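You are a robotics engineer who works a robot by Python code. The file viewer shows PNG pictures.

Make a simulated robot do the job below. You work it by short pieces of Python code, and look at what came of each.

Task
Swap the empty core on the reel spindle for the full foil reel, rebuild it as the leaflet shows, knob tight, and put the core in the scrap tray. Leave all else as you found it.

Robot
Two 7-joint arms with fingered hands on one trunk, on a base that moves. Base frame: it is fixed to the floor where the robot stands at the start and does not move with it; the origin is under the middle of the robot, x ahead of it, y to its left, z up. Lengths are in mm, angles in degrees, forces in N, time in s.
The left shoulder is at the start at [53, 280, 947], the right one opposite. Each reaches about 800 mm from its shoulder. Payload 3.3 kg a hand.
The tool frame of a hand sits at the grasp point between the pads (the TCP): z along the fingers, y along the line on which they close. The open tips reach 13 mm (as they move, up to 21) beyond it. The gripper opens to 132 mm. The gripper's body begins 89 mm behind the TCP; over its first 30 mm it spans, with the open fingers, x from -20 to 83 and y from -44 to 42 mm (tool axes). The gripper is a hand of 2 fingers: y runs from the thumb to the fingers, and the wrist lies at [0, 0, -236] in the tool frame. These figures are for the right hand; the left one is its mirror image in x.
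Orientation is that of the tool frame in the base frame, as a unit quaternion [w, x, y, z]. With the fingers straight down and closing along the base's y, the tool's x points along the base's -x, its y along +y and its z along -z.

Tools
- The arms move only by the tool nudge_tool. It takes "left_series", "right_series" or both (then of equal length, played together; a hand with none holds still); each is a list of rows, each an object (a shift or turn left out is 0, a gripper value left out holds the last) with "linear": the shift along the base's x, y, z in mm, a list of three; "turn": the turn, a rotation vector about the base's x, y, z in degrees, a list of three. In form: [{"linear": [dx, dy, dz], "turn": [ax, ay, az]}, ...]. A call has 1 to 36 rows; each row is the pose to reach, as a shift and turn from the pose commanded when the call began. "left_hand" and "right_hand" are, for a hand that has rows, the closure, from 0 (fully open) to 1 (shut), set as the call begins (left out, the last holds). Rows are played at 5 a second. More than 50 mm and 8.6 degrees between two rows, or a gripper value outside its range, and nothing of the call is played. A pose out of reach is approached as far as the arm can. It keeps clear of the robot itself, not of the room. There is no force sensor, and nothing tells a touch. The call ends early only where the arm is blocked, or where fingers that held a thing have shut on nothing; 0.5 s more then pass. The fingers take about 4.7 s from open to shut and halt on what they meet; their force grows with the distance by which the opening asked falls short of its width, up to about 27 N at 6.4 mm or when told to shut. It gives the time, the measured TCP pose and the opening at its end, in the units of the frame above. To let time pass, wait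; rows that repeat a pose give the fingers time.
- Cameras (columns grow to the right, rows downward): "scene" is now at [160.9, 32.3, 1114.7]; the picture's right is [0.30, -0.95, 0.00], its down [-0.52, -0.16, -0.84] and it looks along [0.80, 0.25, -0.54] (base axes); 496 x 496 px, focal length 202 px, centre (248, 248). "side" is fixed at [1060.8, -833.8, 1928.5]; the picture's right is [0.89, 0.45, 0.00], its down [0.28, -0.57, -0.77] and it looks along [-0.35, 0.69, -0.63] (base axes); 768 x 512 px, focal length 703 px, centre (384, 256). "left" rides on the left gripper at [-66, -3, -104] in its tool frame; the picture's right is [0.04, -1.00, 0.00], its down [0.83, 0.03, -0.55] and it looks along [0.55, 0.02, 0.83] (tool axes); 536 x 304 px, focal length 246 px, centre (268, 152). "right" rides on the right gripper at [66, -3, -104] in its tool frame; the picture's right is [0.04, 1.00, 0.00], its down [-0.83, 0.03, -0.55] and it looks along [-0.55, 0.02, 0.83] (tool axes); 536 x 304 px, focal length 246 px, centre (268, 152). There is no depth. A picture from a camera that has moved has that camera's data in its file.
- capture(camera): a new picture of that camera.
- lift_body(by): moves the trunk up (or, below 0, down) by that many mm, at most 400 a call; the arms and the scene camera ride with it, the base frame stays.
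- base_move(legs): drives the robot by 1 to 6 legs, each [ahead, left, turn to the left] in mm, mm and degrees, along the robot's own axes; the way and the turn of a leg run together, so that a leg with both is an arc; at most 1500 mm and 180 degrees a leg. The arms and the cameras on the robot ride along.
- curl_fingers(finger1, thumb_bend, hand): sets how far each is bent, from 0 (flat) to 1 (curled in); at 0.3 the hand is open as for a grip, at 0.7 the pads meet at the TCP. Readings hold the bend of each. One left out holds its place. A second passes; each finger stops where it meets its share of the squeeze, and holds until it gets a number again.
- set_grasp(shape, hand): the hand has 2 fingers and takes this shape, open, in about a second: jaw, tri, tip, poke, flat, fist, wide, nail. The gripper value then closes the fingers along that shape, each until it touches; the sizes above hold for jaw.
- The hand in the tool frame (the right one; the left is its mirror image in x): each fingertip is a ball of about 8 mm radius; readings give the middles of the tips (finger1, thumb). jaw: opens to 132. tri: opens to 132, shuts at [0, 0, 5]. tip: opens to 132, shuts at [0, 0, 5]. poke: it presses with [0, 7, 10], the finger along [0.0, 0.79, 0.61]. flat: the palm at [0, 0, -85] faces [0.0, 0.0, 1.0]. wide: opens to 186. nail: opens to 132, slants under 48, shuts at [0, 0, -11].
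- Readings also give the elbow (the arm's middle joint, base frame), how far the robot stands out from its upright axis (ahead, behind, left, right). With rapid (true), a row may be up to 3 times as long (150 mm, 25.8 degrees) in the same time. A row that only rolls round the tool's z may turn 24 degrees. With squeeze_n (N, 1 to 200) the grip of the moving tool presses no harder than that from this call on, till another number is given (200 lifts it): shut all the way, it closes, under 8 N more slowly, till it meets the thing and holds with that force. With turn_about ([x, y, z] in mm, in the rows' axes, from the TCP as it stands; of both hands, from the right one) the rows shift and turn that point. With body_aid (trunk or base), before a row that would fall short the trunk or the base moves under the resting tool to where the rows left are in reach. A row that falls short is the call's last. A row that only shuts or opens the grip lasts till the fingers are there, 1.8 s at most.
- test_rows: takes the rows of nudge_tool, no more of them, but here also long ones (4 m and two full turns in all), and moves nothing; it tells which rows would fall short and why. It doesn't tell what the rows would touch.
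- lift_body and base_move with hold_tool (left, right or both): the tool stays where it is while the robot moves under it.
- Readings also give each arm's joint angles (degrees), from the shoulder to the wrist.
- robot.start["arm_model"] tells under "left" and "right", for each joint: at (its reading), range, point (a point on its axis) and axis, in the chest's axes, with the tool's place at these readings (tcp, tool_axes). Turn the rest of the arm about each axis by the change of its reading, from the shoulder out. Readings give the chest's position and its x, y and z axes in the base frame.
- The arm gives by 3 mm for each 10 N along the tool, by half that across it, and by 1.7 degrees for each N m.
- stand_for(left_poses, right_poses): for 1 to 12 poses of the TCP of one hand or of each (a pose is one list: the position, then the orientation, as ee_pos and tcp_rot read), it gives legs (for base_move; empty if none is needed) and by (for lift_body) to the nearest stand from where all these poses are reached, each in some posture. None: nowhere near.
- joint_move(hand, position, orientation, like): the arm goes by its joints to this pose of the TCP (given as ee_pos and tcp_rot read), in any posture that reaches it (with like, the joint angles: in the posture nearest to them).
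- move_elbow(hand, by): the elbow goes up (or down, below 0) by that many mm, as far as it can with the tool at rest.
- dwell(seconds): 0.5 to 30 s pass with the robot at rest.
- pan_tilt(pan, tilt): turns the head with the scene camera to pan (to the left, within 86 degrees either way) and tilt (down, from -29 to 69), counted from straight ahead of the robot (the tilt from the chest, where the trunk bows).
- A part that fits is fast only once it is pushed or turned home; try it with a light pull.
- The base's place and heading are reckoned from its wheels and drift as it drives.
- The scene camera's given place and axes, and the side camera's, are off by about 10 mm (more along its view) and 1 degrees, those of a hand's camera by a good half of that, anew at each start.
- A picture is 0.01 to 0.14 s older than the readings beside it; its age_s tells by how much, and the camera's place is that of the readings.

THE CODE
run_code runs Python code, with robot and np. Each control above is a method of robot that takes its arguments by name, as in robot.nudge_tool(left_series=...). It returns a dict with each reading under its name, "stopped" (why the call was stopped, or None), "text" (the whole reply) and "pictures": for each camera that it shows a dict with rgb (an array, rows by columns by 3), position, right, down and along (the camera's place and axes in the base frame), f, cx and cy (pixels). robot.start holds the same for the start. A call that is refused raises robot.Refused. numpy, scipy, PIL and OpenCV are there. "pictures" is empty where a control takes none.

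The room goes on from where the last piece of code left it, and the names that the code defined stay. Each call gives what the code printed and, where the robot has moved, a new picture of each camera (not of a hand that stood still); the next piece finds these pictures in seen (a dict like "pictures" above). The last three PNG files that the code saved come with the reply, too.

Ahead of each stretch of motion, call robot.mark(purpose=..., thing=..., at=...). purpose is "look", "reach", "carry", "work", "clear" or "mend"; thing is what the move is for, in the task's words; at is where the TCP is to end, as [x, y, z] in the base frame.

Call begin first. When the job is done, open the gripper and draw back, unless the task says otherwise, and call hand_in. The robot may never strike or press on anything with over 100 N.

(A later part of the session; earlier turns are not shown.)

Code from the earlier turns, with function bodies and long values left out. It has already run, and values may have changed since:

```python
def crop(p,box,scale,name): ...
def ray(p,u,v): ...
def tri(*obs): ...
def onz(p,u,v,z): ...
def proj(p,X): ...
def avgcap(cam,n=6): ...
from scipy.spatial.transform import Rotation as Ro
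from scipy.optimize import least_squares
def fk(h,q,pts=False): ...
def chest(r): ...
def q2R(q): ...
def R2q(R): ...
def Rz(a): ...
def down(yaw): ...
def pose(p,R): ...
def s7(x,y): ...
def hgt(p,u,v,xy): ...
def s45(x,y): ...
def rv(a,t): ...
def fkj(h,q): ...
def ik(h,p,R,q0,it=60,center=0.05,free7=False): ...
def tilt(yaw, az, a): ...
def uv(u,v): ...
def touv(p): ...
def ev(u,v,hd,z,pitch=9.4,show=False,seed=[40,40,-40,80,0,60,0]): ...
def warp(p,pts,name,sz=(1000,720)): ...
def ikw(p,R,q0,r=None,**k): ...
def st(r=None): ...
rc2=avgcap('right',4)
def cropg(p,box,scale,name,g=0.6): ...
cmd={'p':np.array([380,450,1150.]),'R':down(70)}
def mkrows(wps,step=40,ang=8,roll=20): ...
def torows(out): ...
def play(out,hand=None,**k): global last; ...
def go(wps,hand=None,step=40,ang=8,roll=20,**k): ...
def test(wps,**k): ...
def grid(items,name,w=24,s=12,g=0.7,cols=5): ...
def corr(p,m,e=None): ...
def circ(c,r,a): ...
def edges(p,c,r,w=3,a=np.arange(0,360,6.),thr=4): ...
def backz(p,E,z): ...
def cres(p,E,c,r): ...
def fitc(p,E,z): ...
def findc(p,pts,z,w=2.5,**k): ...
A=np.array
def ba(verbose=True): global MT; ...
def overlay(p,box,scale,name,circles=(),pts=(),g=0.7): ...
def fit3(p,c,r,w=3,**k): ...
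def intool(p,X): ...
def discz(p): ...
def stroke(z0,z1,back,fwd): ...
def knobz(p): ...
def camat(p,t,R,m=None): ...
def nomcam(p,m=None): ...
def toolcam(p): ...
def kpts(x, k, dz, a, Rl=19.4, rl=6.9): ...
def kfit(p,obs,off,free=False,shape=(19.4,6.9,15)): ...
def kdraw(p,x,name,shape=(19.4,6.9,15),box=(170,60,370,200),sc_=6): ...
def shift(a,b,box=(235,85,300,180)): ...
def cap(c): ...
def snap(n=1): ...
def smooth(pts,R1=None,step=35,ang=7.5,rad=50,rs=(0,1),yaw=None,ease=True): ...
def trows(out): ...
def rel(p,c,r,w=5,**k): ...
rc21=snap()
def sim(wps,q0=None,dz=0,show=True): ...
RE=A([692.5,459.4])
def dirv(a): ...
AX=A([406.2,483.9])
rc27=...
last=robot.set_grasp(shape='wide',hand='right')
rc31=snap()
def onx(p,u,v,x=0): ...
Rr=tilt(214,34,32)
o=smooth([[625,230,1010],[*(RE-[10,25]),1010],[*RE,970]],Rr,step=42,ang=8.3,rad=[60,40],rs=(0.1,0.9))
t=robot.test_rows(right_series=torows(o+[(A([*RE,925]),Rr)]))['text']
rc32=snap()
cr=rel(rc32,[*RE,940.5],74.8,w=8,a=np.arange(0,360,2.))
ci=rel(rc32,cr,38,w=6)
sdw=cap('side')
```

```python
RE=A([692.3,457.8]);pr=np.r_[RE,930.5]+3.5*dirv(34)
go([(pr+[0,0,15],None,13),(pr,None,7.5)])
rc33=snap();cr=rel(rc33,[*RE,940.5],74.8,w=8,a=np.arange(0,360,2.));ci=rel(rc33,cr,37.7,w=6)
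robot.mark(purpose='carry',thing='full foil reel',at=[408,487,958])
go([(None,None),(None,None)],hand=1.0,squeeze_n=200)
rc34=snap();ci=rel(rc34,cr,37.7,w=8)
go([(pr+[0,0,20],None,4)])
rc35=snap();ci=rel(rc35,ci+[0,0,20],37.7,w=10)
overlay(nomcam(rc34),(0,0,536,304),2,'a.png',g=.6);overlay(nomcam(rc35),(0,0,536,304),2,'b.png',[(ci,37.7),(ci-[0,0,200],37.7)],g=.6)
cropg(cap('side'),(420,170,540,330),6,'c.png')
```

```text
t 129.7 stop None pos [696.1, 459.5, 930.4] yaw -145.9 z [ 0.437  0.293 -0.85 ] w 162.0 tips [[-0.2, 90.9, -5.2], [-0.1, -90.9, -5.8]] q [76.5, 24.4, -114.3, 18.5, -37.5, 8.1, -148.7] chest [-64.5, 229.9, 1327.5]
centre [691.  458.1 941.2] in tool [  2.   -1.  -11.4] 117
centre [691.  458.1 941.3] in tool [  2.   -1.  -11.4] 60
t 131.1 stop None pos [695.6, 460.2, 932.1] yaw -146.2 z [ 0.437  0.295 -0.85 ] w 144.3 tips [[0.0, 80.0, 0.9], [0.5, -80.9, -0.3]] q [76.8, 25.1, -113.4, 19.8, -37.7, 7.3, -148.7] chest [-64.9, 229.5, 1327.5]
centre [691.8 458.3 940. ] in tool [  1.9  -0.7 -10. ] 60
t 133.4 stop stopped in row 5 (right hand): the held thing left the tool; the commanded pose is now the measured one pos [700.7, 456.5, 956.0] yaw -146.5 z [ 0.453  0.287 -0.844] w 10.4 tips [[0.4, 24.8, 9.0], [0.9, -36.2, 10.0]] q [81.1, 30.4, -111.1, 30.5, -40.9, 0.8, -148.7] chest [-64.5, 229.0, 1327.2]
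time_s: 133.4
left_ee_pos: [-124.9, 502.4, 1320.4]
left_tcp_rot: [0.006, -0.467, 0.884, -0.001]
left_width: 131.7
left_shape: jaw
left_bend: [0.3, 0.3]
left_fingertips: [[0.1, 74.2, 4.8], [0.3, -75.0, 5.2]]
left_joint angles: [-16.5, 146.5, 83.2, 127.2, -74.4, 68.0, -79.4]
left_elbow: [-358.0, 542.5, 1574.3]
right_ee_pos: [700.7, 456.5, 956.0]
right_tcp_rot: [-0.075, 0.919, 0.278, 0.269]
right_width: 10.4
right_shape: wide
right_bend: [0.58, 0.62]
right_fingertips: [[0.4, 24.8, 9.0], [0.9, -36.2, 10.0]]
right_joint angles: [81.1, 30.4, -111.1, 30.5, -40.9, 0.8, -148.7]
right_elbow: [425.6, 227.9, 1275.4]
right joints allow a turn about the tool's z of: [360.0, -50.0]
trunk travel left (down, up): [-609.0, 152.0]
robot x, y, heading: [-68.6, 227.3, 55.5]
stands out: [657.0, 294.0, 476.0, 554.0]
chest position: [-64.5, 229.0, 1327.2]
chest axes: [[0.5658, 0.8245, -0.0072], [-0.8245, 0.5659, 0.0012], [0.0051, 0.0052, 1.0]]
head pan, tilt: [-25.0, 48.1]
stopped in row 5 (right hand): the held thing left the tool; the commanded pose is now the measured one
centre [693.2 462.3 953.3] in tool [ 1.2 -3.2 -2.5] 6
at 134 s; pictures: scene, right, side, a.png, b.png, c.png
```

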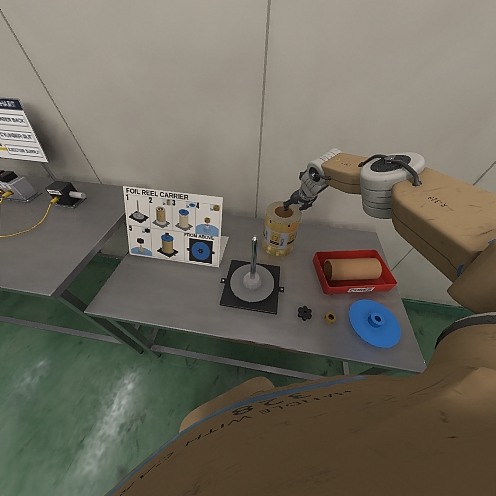

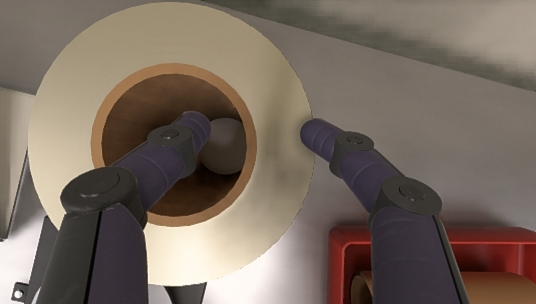

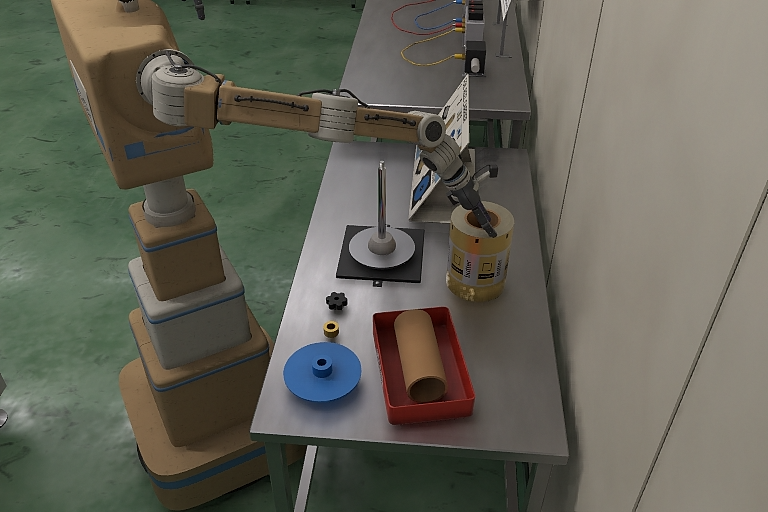

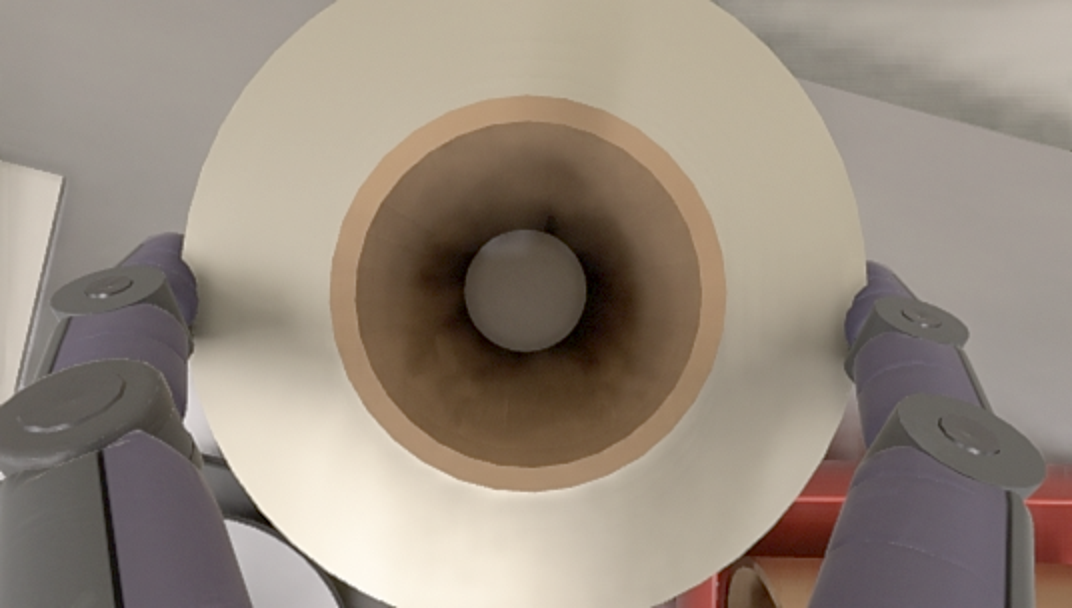

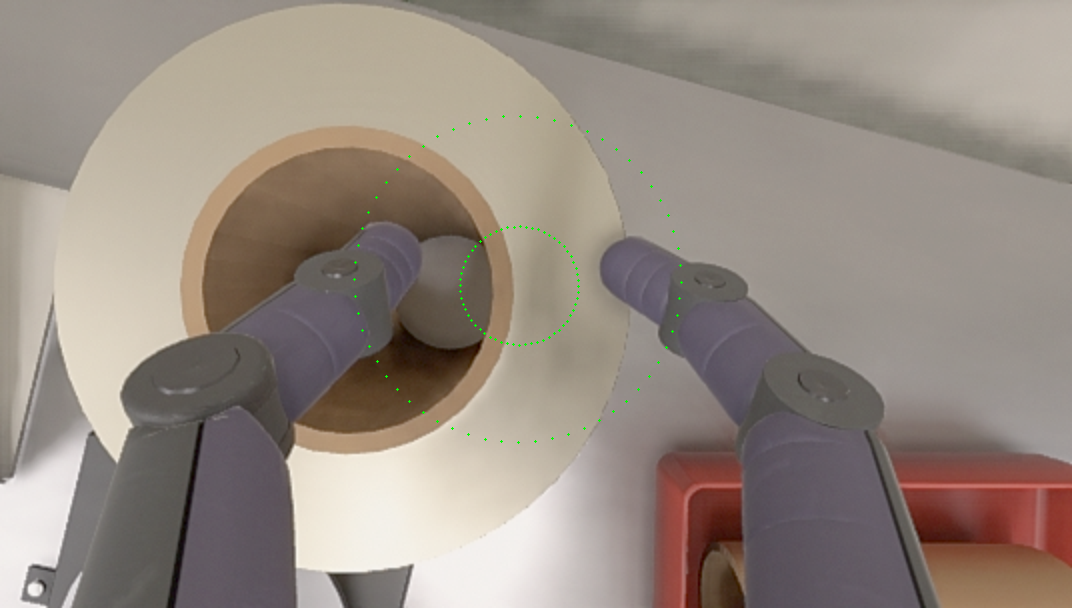

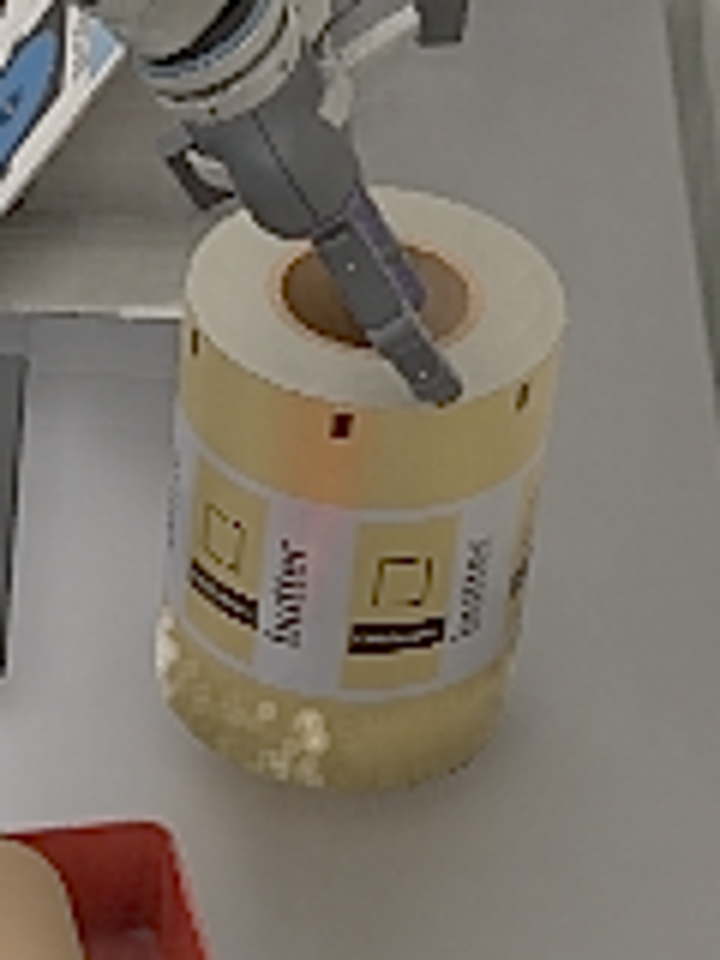

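```python
cmd['p']=A(last['right_ee_pos'],float);cmd['R']=q2R(last['right_tcp_rot'])
robot.mark(purpose='mend',thing='full foil reel',at=[695,453,990])
go([(cmd['p']+[-5,-3,34],None,12)],hand=0.68)
rc36=snap()
RE2=np.r_[RE,940.5]+43*dirv(124)
q=nomcam(rc35|{'cmd':(A([700.7,456.5,956.0]),cmd['R'])});E=findc(q,A([(55,285),(345,3),(625,240),(420,560),(200,45)])/2,940.5);RE2,r_=fitc(q,E,940.5);print(RE2,r_)
RE2=rel(rc36,RE2,74.8,w=6,a=np.arange(0,360,2.))
last=robot.set_grasp(shape='jaw',hand='right');st()
for p,pts in((rc21,[(180,140,10),(92,185,13),(363,142,9),(428,197,11)]),(rc27,[(133,140,10),(36,198,13),(403,145,9),(462,208,11)]),(rc34,[(54,144,10),(35,201,13),(461,158,9),(485,216,11)])):
    print(p['r']['right_fingertips'],[onx(p,*x) for x in pts])
overlay(nomcam(rc36),(0,0,536,304),2,'b.png',[(RE2,74.8)],g=.6)
```

```text
t 136.1 stop None pos [694.0, 455.3, 988.4] yaw -146.3 z [ 0.448  0.291 -0.846] w 59.0 tips [[-0.6, 37.2, 5.3], [-0.4, -38.5, 3.9]] q [86.6, 35.8, -109.6, 42.3, -45.5, -4.1, -146.9] chest [-64.6, 230.5, 1327.1]
[670.54587112 493.83660538 940.5       ] 74.98550599585936
centre [672.9 491.4 942.5] in tool [-23.6 -44.7  40.7] 148
t 137.0 stop None pos [693.9, 455.4, 988.4] yaw -146.2 z [ 0.448  0.291 -0.846] w 131.3 tips [[-0.3, 73.0, 6.0], [0.3, -73.0, 4.9]] q [86.6, 35.8, -109.6, 42.3, -45.5, -4.1, -146.9] chest [-64.6, 230.5, 1327.1]
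[[-0.1, 25.8, 5.1], [-0.3, -25.4, 3.8]] [array([ 10. , -33.6, -19.2]), array([ 13. , -48.1, -49.2]), array([  9. ,  39.6, -13.1]), array([ 11. ,  47.3, -47.1])]
[[0.6, 46.4, 4.9], [0.4, -48.1, 5.1]] [array([ 10. , -50.6, -20.6]), array([ 13. , -58.8, -54.7]), array([  9. ,  56. , -14.2]), array([ 11. ,  54.9, -51.1])]
[[0.0, 80.0, 0.9], [0.5, -80.9, -0.3]] [array([ 10. , -76. , -25.5]), array([ 13. , -58.2, -55.7]), array([  9. ,  75.2, -22.2]), array([ 11. ,  59.5, -53.9])]
at 137 s; pictures: scene, right, side, b.png
```

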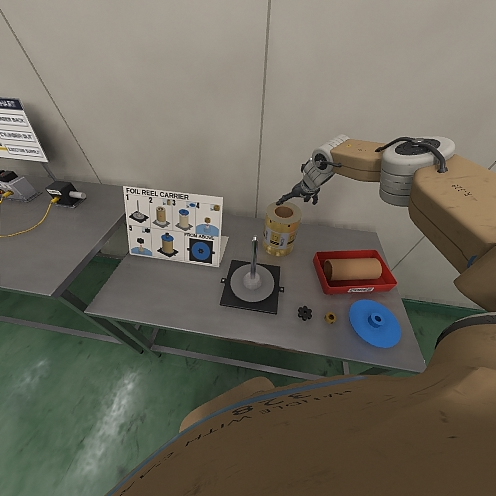

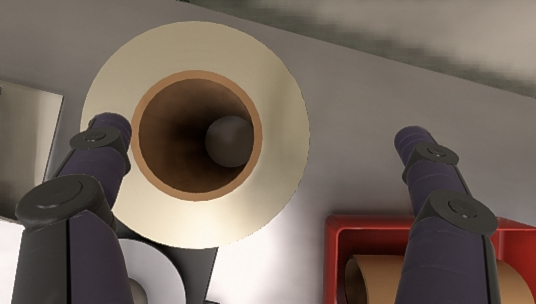

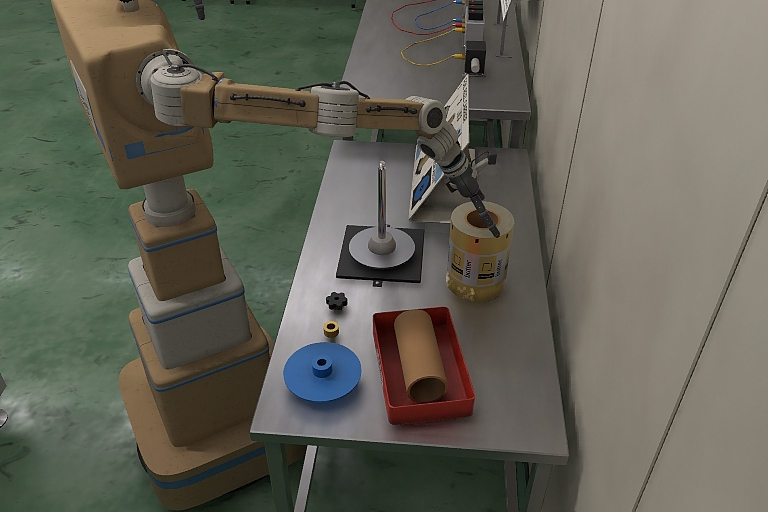

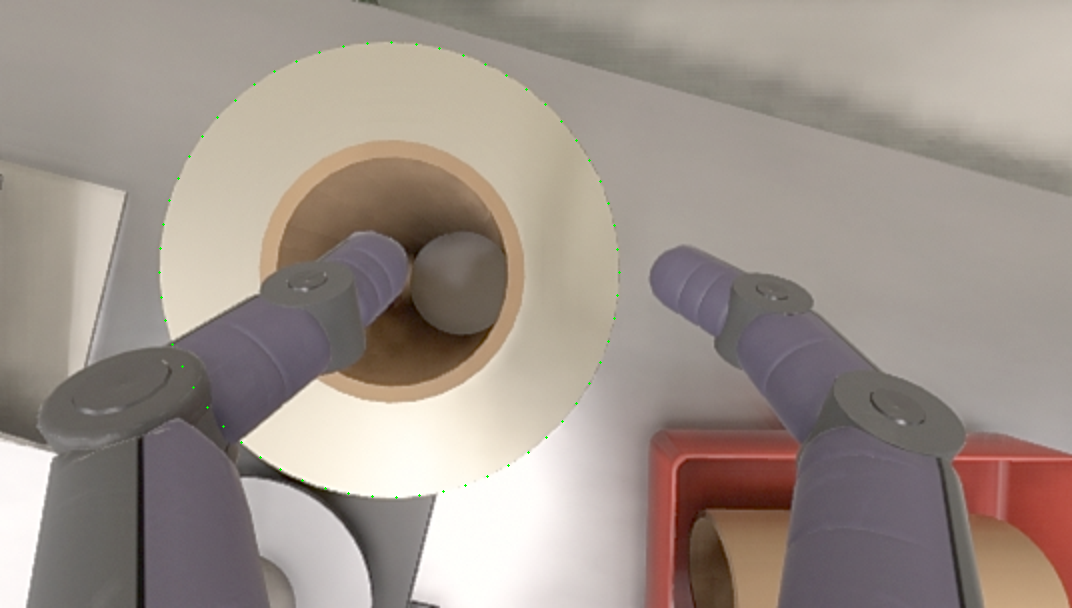

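```python
RE=A([671.3,492.8]);BETA=24
def wall(c,z,Az,beta=BETA,r0=57.5): return np.r_[c[:2],z]-r0*dirv(Az),tilt(Az+90,Az,beta)
for A1,A2 in((45,60),(55,80),(60,95)):
    print(A1,A2);q_=sim([wall(RE,978,A1),wall(RE,894,A1),wall(RE,1050,A1),wall(RE*.6+AX*.4,1215,(A1+A2)/2),wall(AX,1215,A2),wall(AX,1060,A2),wall(AX,921,A2)])
```

```text
45 60
[631. 452. 978.] [ 79.  39. -83.  48. -61. -13. -75.] err 0.0 margin 23 elbow [ 447.  190. 1282.]
[631. 452. 894.] [ 71.  32. -88.  33. -48.  -7. -81.] err 0.0 margin 28 elbow [ 423.  217. 1239.]
[ 631.  452. 1050.] [ 90.  41. -88.  53. -69. -10. -70.] err 0.0 margin 15 elbow [ 452.  186. 1327.]
[ 530.  444. 1215.] [ 127.   42. -113.   84.  -78.   10.  -45.] err 0.0 margin 6 elbow [ 431.  147. 1458.]
[ 377.  434. 1215.] [ 140.   36. -117.  119.  -69.   13.  -14.] err 0.0 margin 8 elbow [ 399.  141. 1510.]
[ 377.  434. 1060.] [ 117.   36. -123.  123.  -60.  -15.  -12.] err 0.0 margin 17 elbow [ 433.  189. 1424.]
[377. 434. 921.] [  89.   36. -121.  110.  -49.  -33.  -28.] err 0.0 margin 22 elbow [ 444.  204. 1306.]
55 80
[638. 446. 978.] [ 80.  41. -86.  45. -59.  -5. -88.] err 0.0 margin 25 elbow [ 450.  184. 1285.]
[638. 446. 894.] [ 71.  31. -92.  26. -46.   4. -92.] err 0.0 margin 24 elbow [ 422.  220. 1240.]
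[ 638.  446. 1050.] [ 92.  43. -92.  50. -66.  -2. -82.] err 0.0 margin 18 elbow [ 455.  178. 1331.]
[ 543.  436. 1215.] [ 126.   46. -111.   80.  -77.   14.  -67.] err 0.0 margin 7 elbow [ 440.  131. 1447.]
[ 396.  427. 1215.] [ 137.   47. -114.  115.  -69.   16.  -44.] err 0.0 margin 9 elbow [ 428.  107. 1477.]
[ 396.  427. 1060.] [ 113.   49. -118.  120.  -56.   -9.  -47.] err 0.0 margin 18 elbow [ 458.  132. 1395.]
[396. 427. 921.] [  85.   48. -116.  107.  -41.  -24.  -64.] err 0.0 margin 26 elbow [ 462.  148. 1296.]
60 95
[643. 443. 978.] [ 81.  40. -87.  41. -58.  -0. -94.] err 0.0 margin 26 elbow [ 449.  187. 1287.]
[643. 443. 894.] [  72.   28. -101.   20.  -44.   15.  -94.] err 0.0 margin 18 elbow [ 415.  231. 1239.]
[ 643.  443. 1050.] [ 93.  43. -95.  48. -65.   3. -88.] err 0.0 margin 19 elbow [ 455.  178. 1333.]
[ 553.  433. 1215.] [ 125.   46. -113.   73.  -76.   20.  -83.] err 0.0 margin 8 elbow [ 442.  130. 1444.]
[ 411.  427. 1215.] [ 134.   50. -114.  108.  -68.   22.  -67.] err 0.0 margin 10 elbow [ 436.   98. 1463.]
[ 411.  427. 1060.] [ 111.   54. -117.  113.  -54.   -0.  -71.] err 0.0 margin 19 elbow [ 463.  111. 1382.]
[411. 427. 921.] [  85.   51. -114.  101.  -38.  -12.  -85.] err 0.0 margin 30 elbow [ 465.  131. 1295.]
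at 137 s; pictures: none, as the robot has not moved
```

```python
cmd['p']=cmd['p']+[-1,1,-1]
A1=50
p1,R1=wall(RE,980,A1);p2,_=wall(RE,895,A1)
o=smooth([p1+[10,0,10],p1],R1,step=30,ang=8.4,rad=10)
t=robot.test_rows(right_series=torows(o+[(p2,R1)]))['text'];print(len(o),t)
if t.startswith('every'):
    robot.mark(purpose='reach',thing='full foil reel',at=[float(x) for x in p2])
    play(o,hand=0.47)
    rc37=snap();cr=rel(rc37,[*RE,940.5],74.8,w=6,a=np.arange(0,360,2.));ci=rel(rc37,cr,37.7,w=3)
    overlay(nomcam(rc37),(0,0,536,304),2,'b.png',[(cr,74.8),(ci,37.7)],g=.6)
```

```text
12 every row is in reach
right fingertips at the last pose, as now bent (base frame): [[592.0, 400.0, 859.0], [678.0, 502.0, 920.0]]
t 139.8 stop None pos [632.5, 449.0, 978.6] yaw 140.1 z [ 0.267  0.311 -0.912] w 70.0 tips [[0.7, 42.8, 4.2], [0.2, -43.4, 4.8]] q [78.2, 41.5, -81.0, 49.7, -60.6, -12.2, -81.7] chest [-64.6, 230.4, 1327.1]
centre [672.1 494.3 942. ] in tool [ -0.3 -38.6  58.8] 107
centre [672.4 494.1 942.1] in tool [  0.1 -38.7  58.7] 56
at 140 s; pictures: scene, right, side, b.png
```

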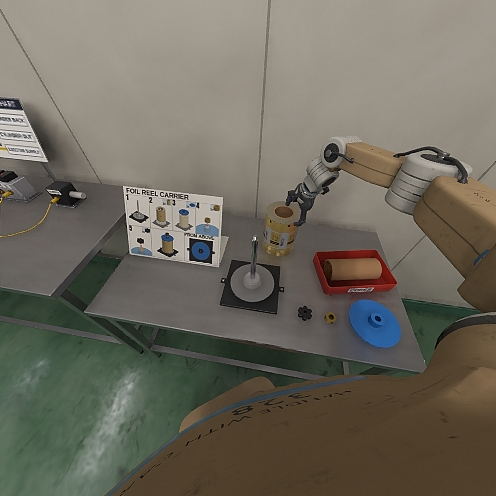

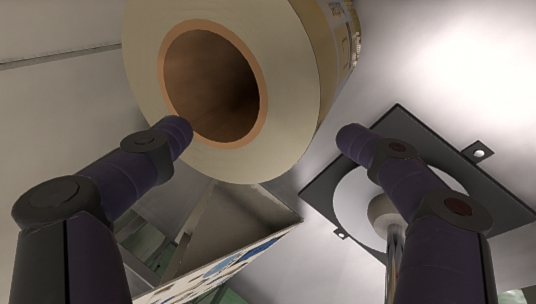

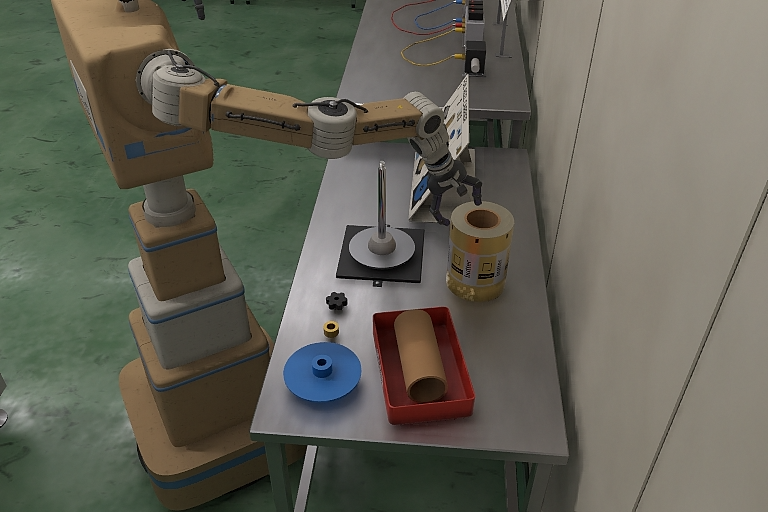

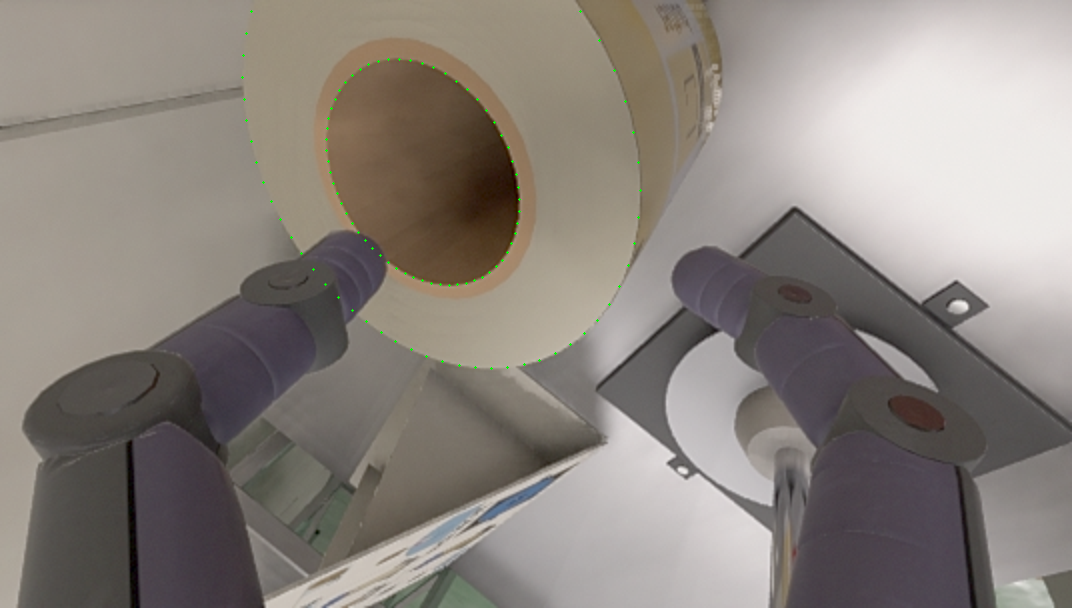

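```python
RE=A([672.2,494.2]);p2,_=wall(RE,896,A1)
robot.mark(purpose='reach',thing='full foil reel',at=[float(x) for x in p2])
play(smooth([p2],step=18))
rc38=snap();ci=rel(rc38,[*RE,941.5],37.7,w=5)
robot.mark(purpose='carry',thing='full foil reel',at=[float(x) for x in wall(AX,923,85)[0]])
go([(None,None),(None,None),(None,None)],hand=1.0)
rc39=snap();ci=rel(rc39,ci,37.7,w=8)
overlay(nomcam(rc38),(0,0,536,304),2,'a.png',g=.6);overlay(nomcam(rc39),(0,0,536,304),2,'b.png',[(ci,37.7),(ci,74.8),(ci-[0,0,200],74.8)],g=.6)
sdr0=cap('side');cropg(sdr0,(410,150,540,320),6,'c.png')
```

```text
t 141.6 stop None pos [633.8, 450.4, 894.9] yaw 140.3 z [ 0.265  0.312 -0.913] w 70.0 tips [[0.7, 42.8, 4.2], [0.2, -43.4, 4.8]] q [69.8, 32.8, -84.7, 31.9, -47.9, -5.1, -88.9] chest [-64.8, 230.5, 1327.1]
centre [672.5 493.4 942.6] in tool [  0.7 -71.1 -19.3] 48
t 143.8 stop None pos [633.3, 450.0, 895.2] yaw 140.3 z [ 0.253  0.302 -0.919] w 36.7 tips [[0.3, 26.2, 3.3], [0.4, -23.3, 4.2]] q [70.3, 32.1, -85.0, 30.6, -49.1, -4.5, -89.1] chest [-64.3, 232.5, 1327.0]
centre [669.6 490.  944.7] in tool [  0.7 -67.9 -23.1] 33
at 144 s; pictures: scene, right, side, a.png, b.png, c.png
```

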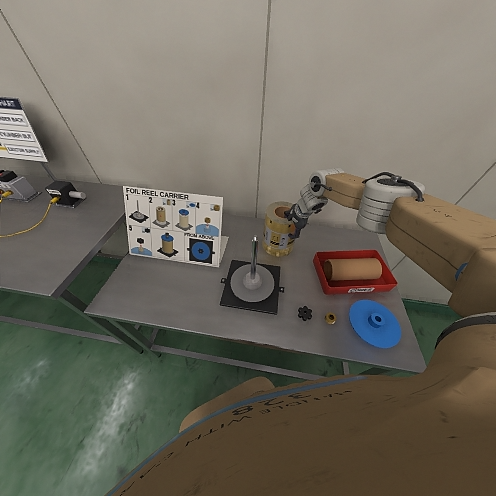

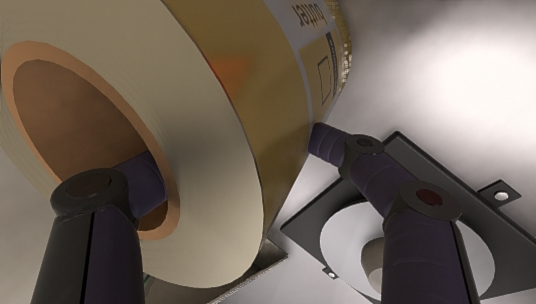

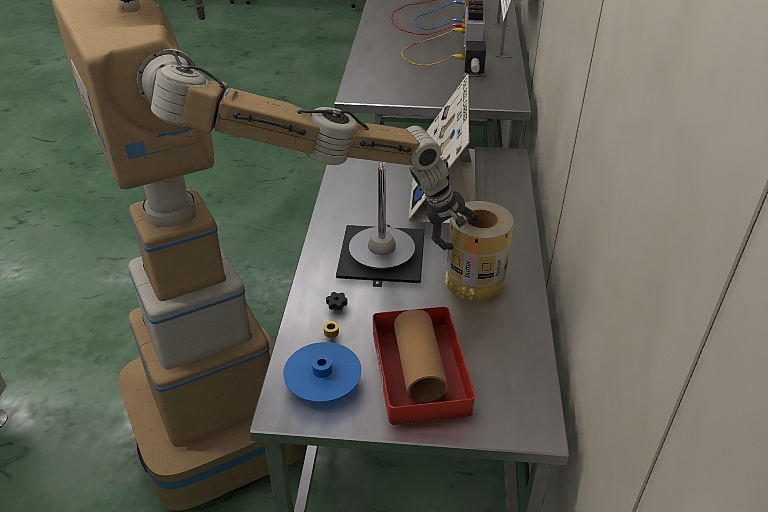

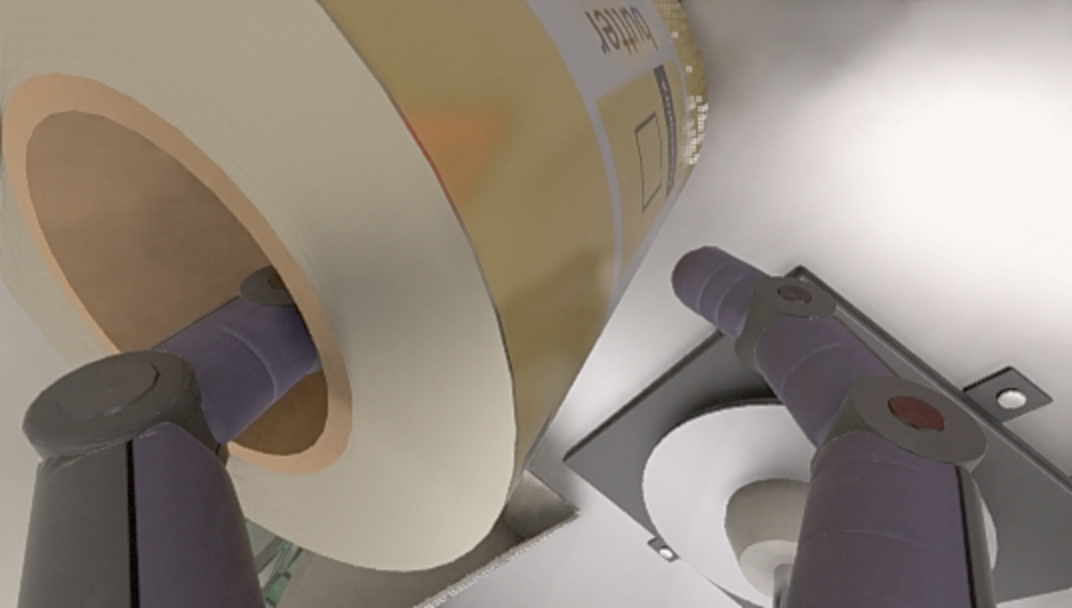

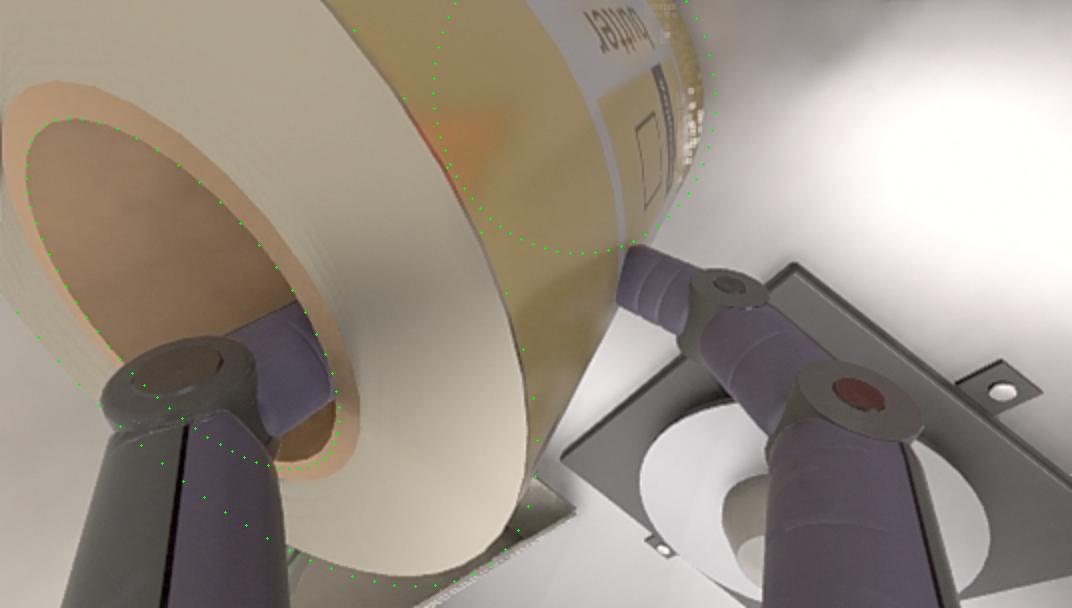

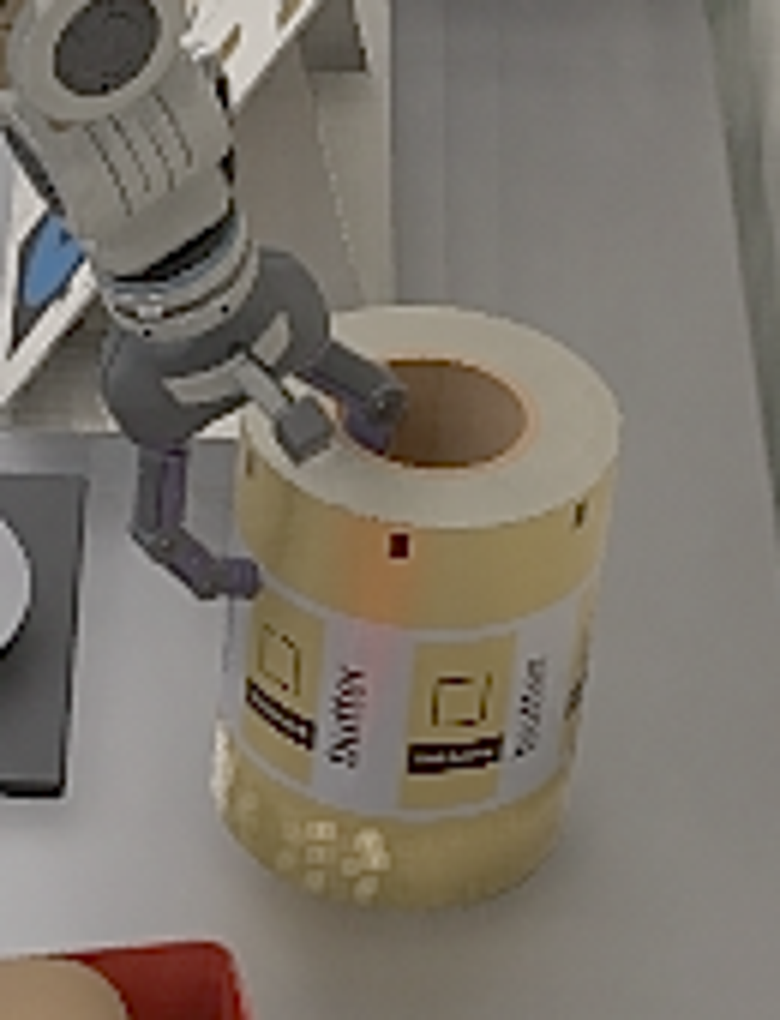

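```python
go([(p2+[0,0,20],None,4)])
rc40=snap()
def reframe(q,c,R):
    z=dict(q);z['position']=R.T@(q['position']-c)
    for k in('right','down','along'):z[k]=R.T@q[k]
    return z
def meascam(p): return camat(p,p['r']['right_ee_pos'],q2R(p['r']['right_tcp_rot']))
def fit5(q,c,rvec,circs,ws=(8,4,2,1.5)):
    x=np.r_[c,rvec[:2]].astype(float);fr=lambda x:reframe(q,x[:3],Ro.from_rotvec([x[3],x[4],0],degrees=True).as_matrix())
    for w in ws:
        Es=[edges(fr(x),[0,0,z],r,w,a=np.arange(0,360,2.)) for z,r in circs]
        s=least_squares(lambda x:np.concatenate([cres(fr(x),E,A([0,0,z]),r) for E,(z,r) in zip(Es,circs) if len(E)]),x,loss='cauchy',f_scale=w/5);x=s.x
    print('pose',x.round(1),(abs(s.fun)<.6).sum(),len(s.fun));return x,fr(x)
RC=[(0,37.7),(0,43.2),(0,74.8)]
x38,_=fit5(meascam(rc38),[672,493,941],[0,0],RC)
x39,_=fit5(meascam(rc39),x38[:3],[0,0],RC)
def follow(x,pa,pb):
    Ra,Rb=q2R(pa['r']['right_tcp_rot']),q2R(pb['r']['right_tcp_rot']);M=Rb@Ra.T
    n=M@Ro.from_rotvec([x[3],x[4],0],degrees=True).apply([0,0,1.]);return A(pb['r']['right_ee_pos'])+M@(x[:3]-pa['r']['right_ee_pos']),np.degrees(np.cross([0,0,1.],n))
x40,f=fit5(meascam(rc40),*follow(x39,rc39,rc40),RC,ws=(14,8,4,2,1.5))
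print(intool(rc39,x39[:3]),intool(rc40,x40[:3]))
overlay(f,(0,0,536,304),2,'b.png',[([0,0,0],37.7),([0,0,0],74.8),([0,0,-200],74.8)],g=.6)
cropg(cap('side'),(410,150,540,320),6,'c.png')
```

```text
t 145.2 stop None pos [632.3, 448.6, 908.8] yaw 140.0 z [ 0.248  0.296 -0.923] w 35.7 tips [[-0.1, 29.0, 5.7], [0.9, -21.4, 3.2]] q [71.7, 34.8, -83.9, 36.2, -51.9, -7.0, -87.1] chest [-60.5, 232.5, 1327.1]
pose [ 6.707e+02  4.936e+02  9.417e+02 -1.000e-01 -0.000e+00] 381 390
pose [669.  493.  941.9  -0.    0. ] 365 378
pose [673.3 485.4 954.9  -2.6  -3. ] 53 101
[-3.000e-02 -6.979e+01 -2.086e+01] [  7.72 -68.11 -21.43]
at 145 s; pictures: scene, right, side, b.png, c.png
```

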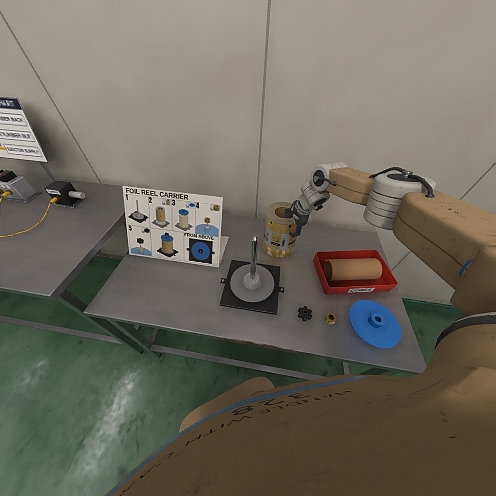

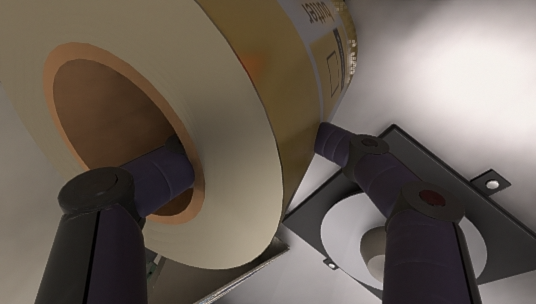

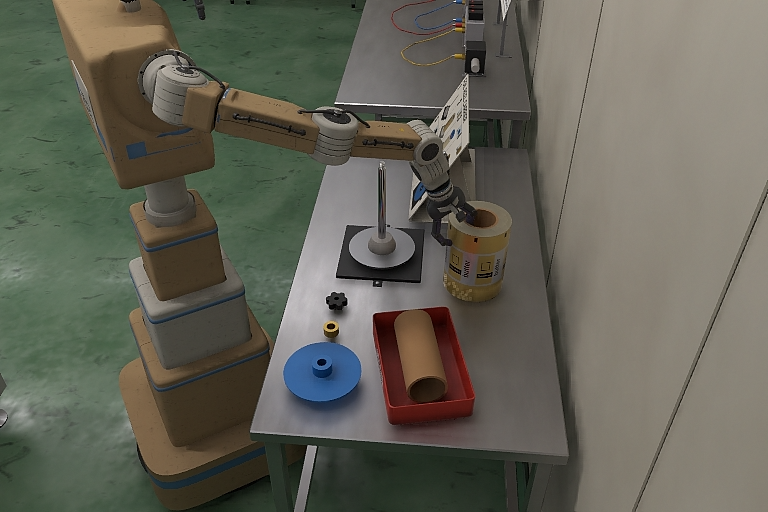

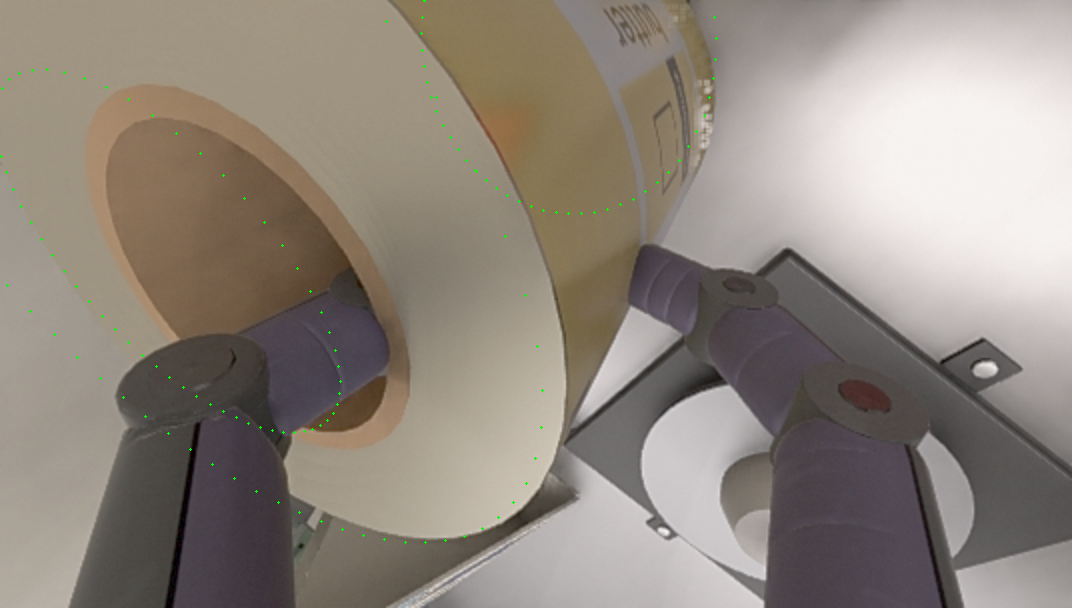

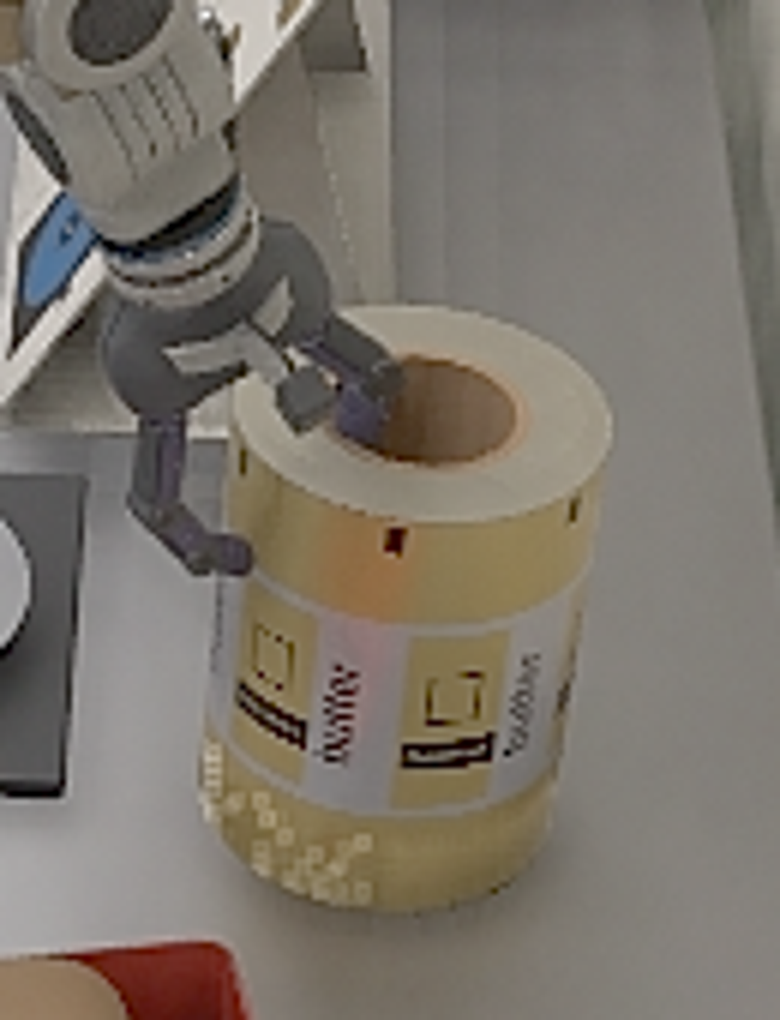

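```python
def fit5p(q,x0,obs):
    fr=lambda x:reframe(q,x[:3],Ro.from_rotvec([x[3],x[4],0],degrees=True).as_matrix())
    return least_squares(lambda x:np.concatenate([cres(fr(x),A(E,float),A([0,0,z]),r) for z,r,E in obs]),x0).x
x=fit5p(meascam(rc40),x39,[(0,37.7,A([(106,185),(155,118),(270,175),(388,365),(345,431),(150,305)])/2),(0,74.8,A([(392,0),(505,175),(566,380),(440,538)])/2)])
x40,f=fit5(meascam(rc40),x[:3],x[3:],RC,ws=(3,2,1.5))
overlay(f,(0,0,536,304),2,'b.png',[([0,0,0],37.7),([0,0,0],74.8),([0,0,-200],74.8)],g=.6)
def tipsin(p,x):
    R=Ro.from_rotvec([x[3],x[4],0],degrees=True).as_matrix()
    for t in p['r']['right_fingertips']:
        X=R.T@(A(p['r']['right_ee_pos'])+q2R(p['r']['right_tcp_rot'])@t-x[:3]);print('  tip r',np.hypot(*X[:2]).round(1),'az',np.degrees(np.arctan2(X[1],X[0])).round(1),'z',X[2].round(1))
    print('  lowest',(x[2]-200*R[2,2]-74.8*np.hypot(*R[2,:2])).round(1))
tipsin(rc39,x39);tipsin(rc40,x40);print(last['text'])
```

```text
pose [ 6.657e+02  4.912e+02  9.429e+02 -1.100e+00  4.000e-01] 389 409
  tip r 78.7 az -129.5 z -60.1
  tip r 32.8 az -128.9 z -41.4
  lowest 741.9
  tip r 77.7 az -129.0 z -52.0
  tip r 32.7 az -125.7 z -29.4
  lowest 741.4
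time_s: 145.2
left_ee_pos: [-124.1, 501.8, 1320.4]
left_tcp_rot: [0.006, -0.467, 0.884, -0.001]
left_width: 131.7
left_shape: jaw
left_bend: [0.3, 0.3]
left_fingertips: [[0.1, 74.2, 4.8], [0.3, -75.0, 5.2]]
left_joint angles: [-16.2, 146.1, 83.6, 127.6, -74.3, 68.3, -79.0]
left_elbow: [-358.2, 544.5, 1575.2]
right_ee_pos: [632.3, 448.6, 908.8]
right_tcp_rot: [-0.185, 0.921, -0.335, 0.067]
right_width: 35.7
right_shape: jaw
right_bend: [0.58, 0.61]
right_fingertips: [[-0.1, 29.0, 5.7], [0.9, -21.4, 3.2]]
right_joint angles: [71.7, 34.8, -83.9, 36.2, -51.9, -7.0, -87.1]
right_elbow: [430.1, 207.9, 1251.0]
right joints allow a turn about the tool's z of: [360.0, -130.0]
trunk travel left (down, up): [-609.0, 152.0]
robot x, y, heading: [-68.6, 227.3, 55.5]
stands out: [625.0, 294.0, 476.0, 539.0]
chest position: [-60.5, 232.5, 1327.1]
chest axes: [[0.5659, 0.8244, -0.0098], [-0.8245, 0.5659, 0.0024], [0.0075, 0.0067, 0.9999]]
head pan, tilt: [-25.0, 48.1]
at 145 s; pictures: b.png
```

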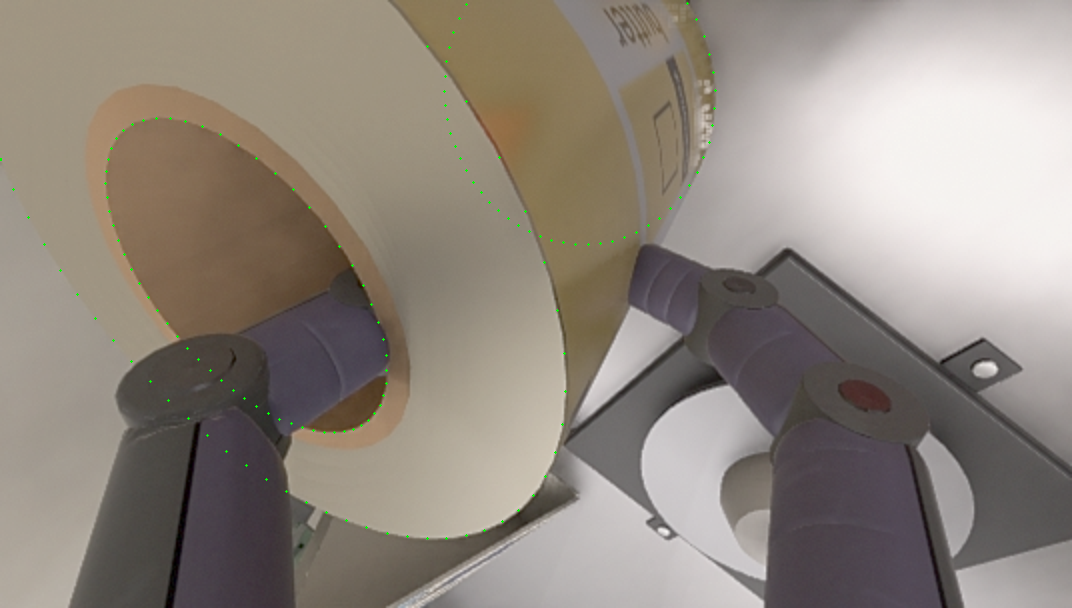

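```python
def reelfit(p,pa,xa,name='b.png',pts=None):
    q=meascam(p);c,rv_=follow(xa,pa,p)
    if pts is None:
        # track the core's top ring from the last picture by an affine fit, then refine on the edges
        best=None
        for dz in(0,-4,-8,-12,-16):
          for dt in(0,-3,-6,-9):
            Rt_=q2R(p['r']['right_tcp_rot']);piv=A(p['r']['right_ee_pos']);M=Ro.from_rotvec(Rt_[:,0]*dt,degrees=True).as_matrix()
            c2=piv+M@(c-piv)+[0,0,dz];n=M@Ro.from_rotvec([rv_[0],rv_[1],0],degrees=True).apply([0,0,1.]);r2=np.degrees(np.cross([0,0,1.],n))
            fr=reframe(q,c2,Ro.from_rotvec([r2[0],r2[1],0],degrees=True).as_matrix())
            sc_=sum(len(edges(fr,[0,0,z],r,5,a=np.arange(0,360,8.))) for z,r in RC)
            if best is None or sc_>best[0]:best=(sc_,c2,r2)
        x,f=fit5(q,best[1],best[2],RC,ws=(7,4,2,1.5))
    else:
        x=fit5p(q,np.r_[c,rv_[:2]],pts);x,f=fit5(q,x[:3],x[3:],RC,ws=(3,2,1.5))
    tipsin(p,x);overlay(f,(0,0,536,304),2,name,[([0,0,0],37.7),([0,0,0],74.8),([0,0,-200],74.8)],g=.6);return x
go([(p2+[0,0,19],tilt(A1+90,A1,BETA+5),40,1.7),(p2+[0,0,27],tilt(A1+90,A1,BETA+7),2.7)])
rc41=snap();x41=reelfit(rc41,rc40,x40)
cropg(cap('side'),(410,150,540,320),6,'c.png')
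```

```text
t 146.9 stop None pos [633.8, 450.1, 916.3] yaw 139.9 z [ 0.32   0.375 -0.87 ] w 37.8 tips [[0.1, 32.2, 6.1], [-0.1, -20.5, 4.1]] q [67.7, 43.8, -81.2, 54.8, -45.1, -15.2, -82.2] chest [-61.7, 230.1, 1327.6]
pose [ 6.648e+02  4.915e+02  9.405e+02  1.000e-01 -3.000e-01] 412 420
  tip r 76.9 az -127.9 z -45.1
  tip r 32.0 az -125.0 z -17.6
  lowest 740.2
at 147 s; pictures: scene, right, side, b.png, c.png
```

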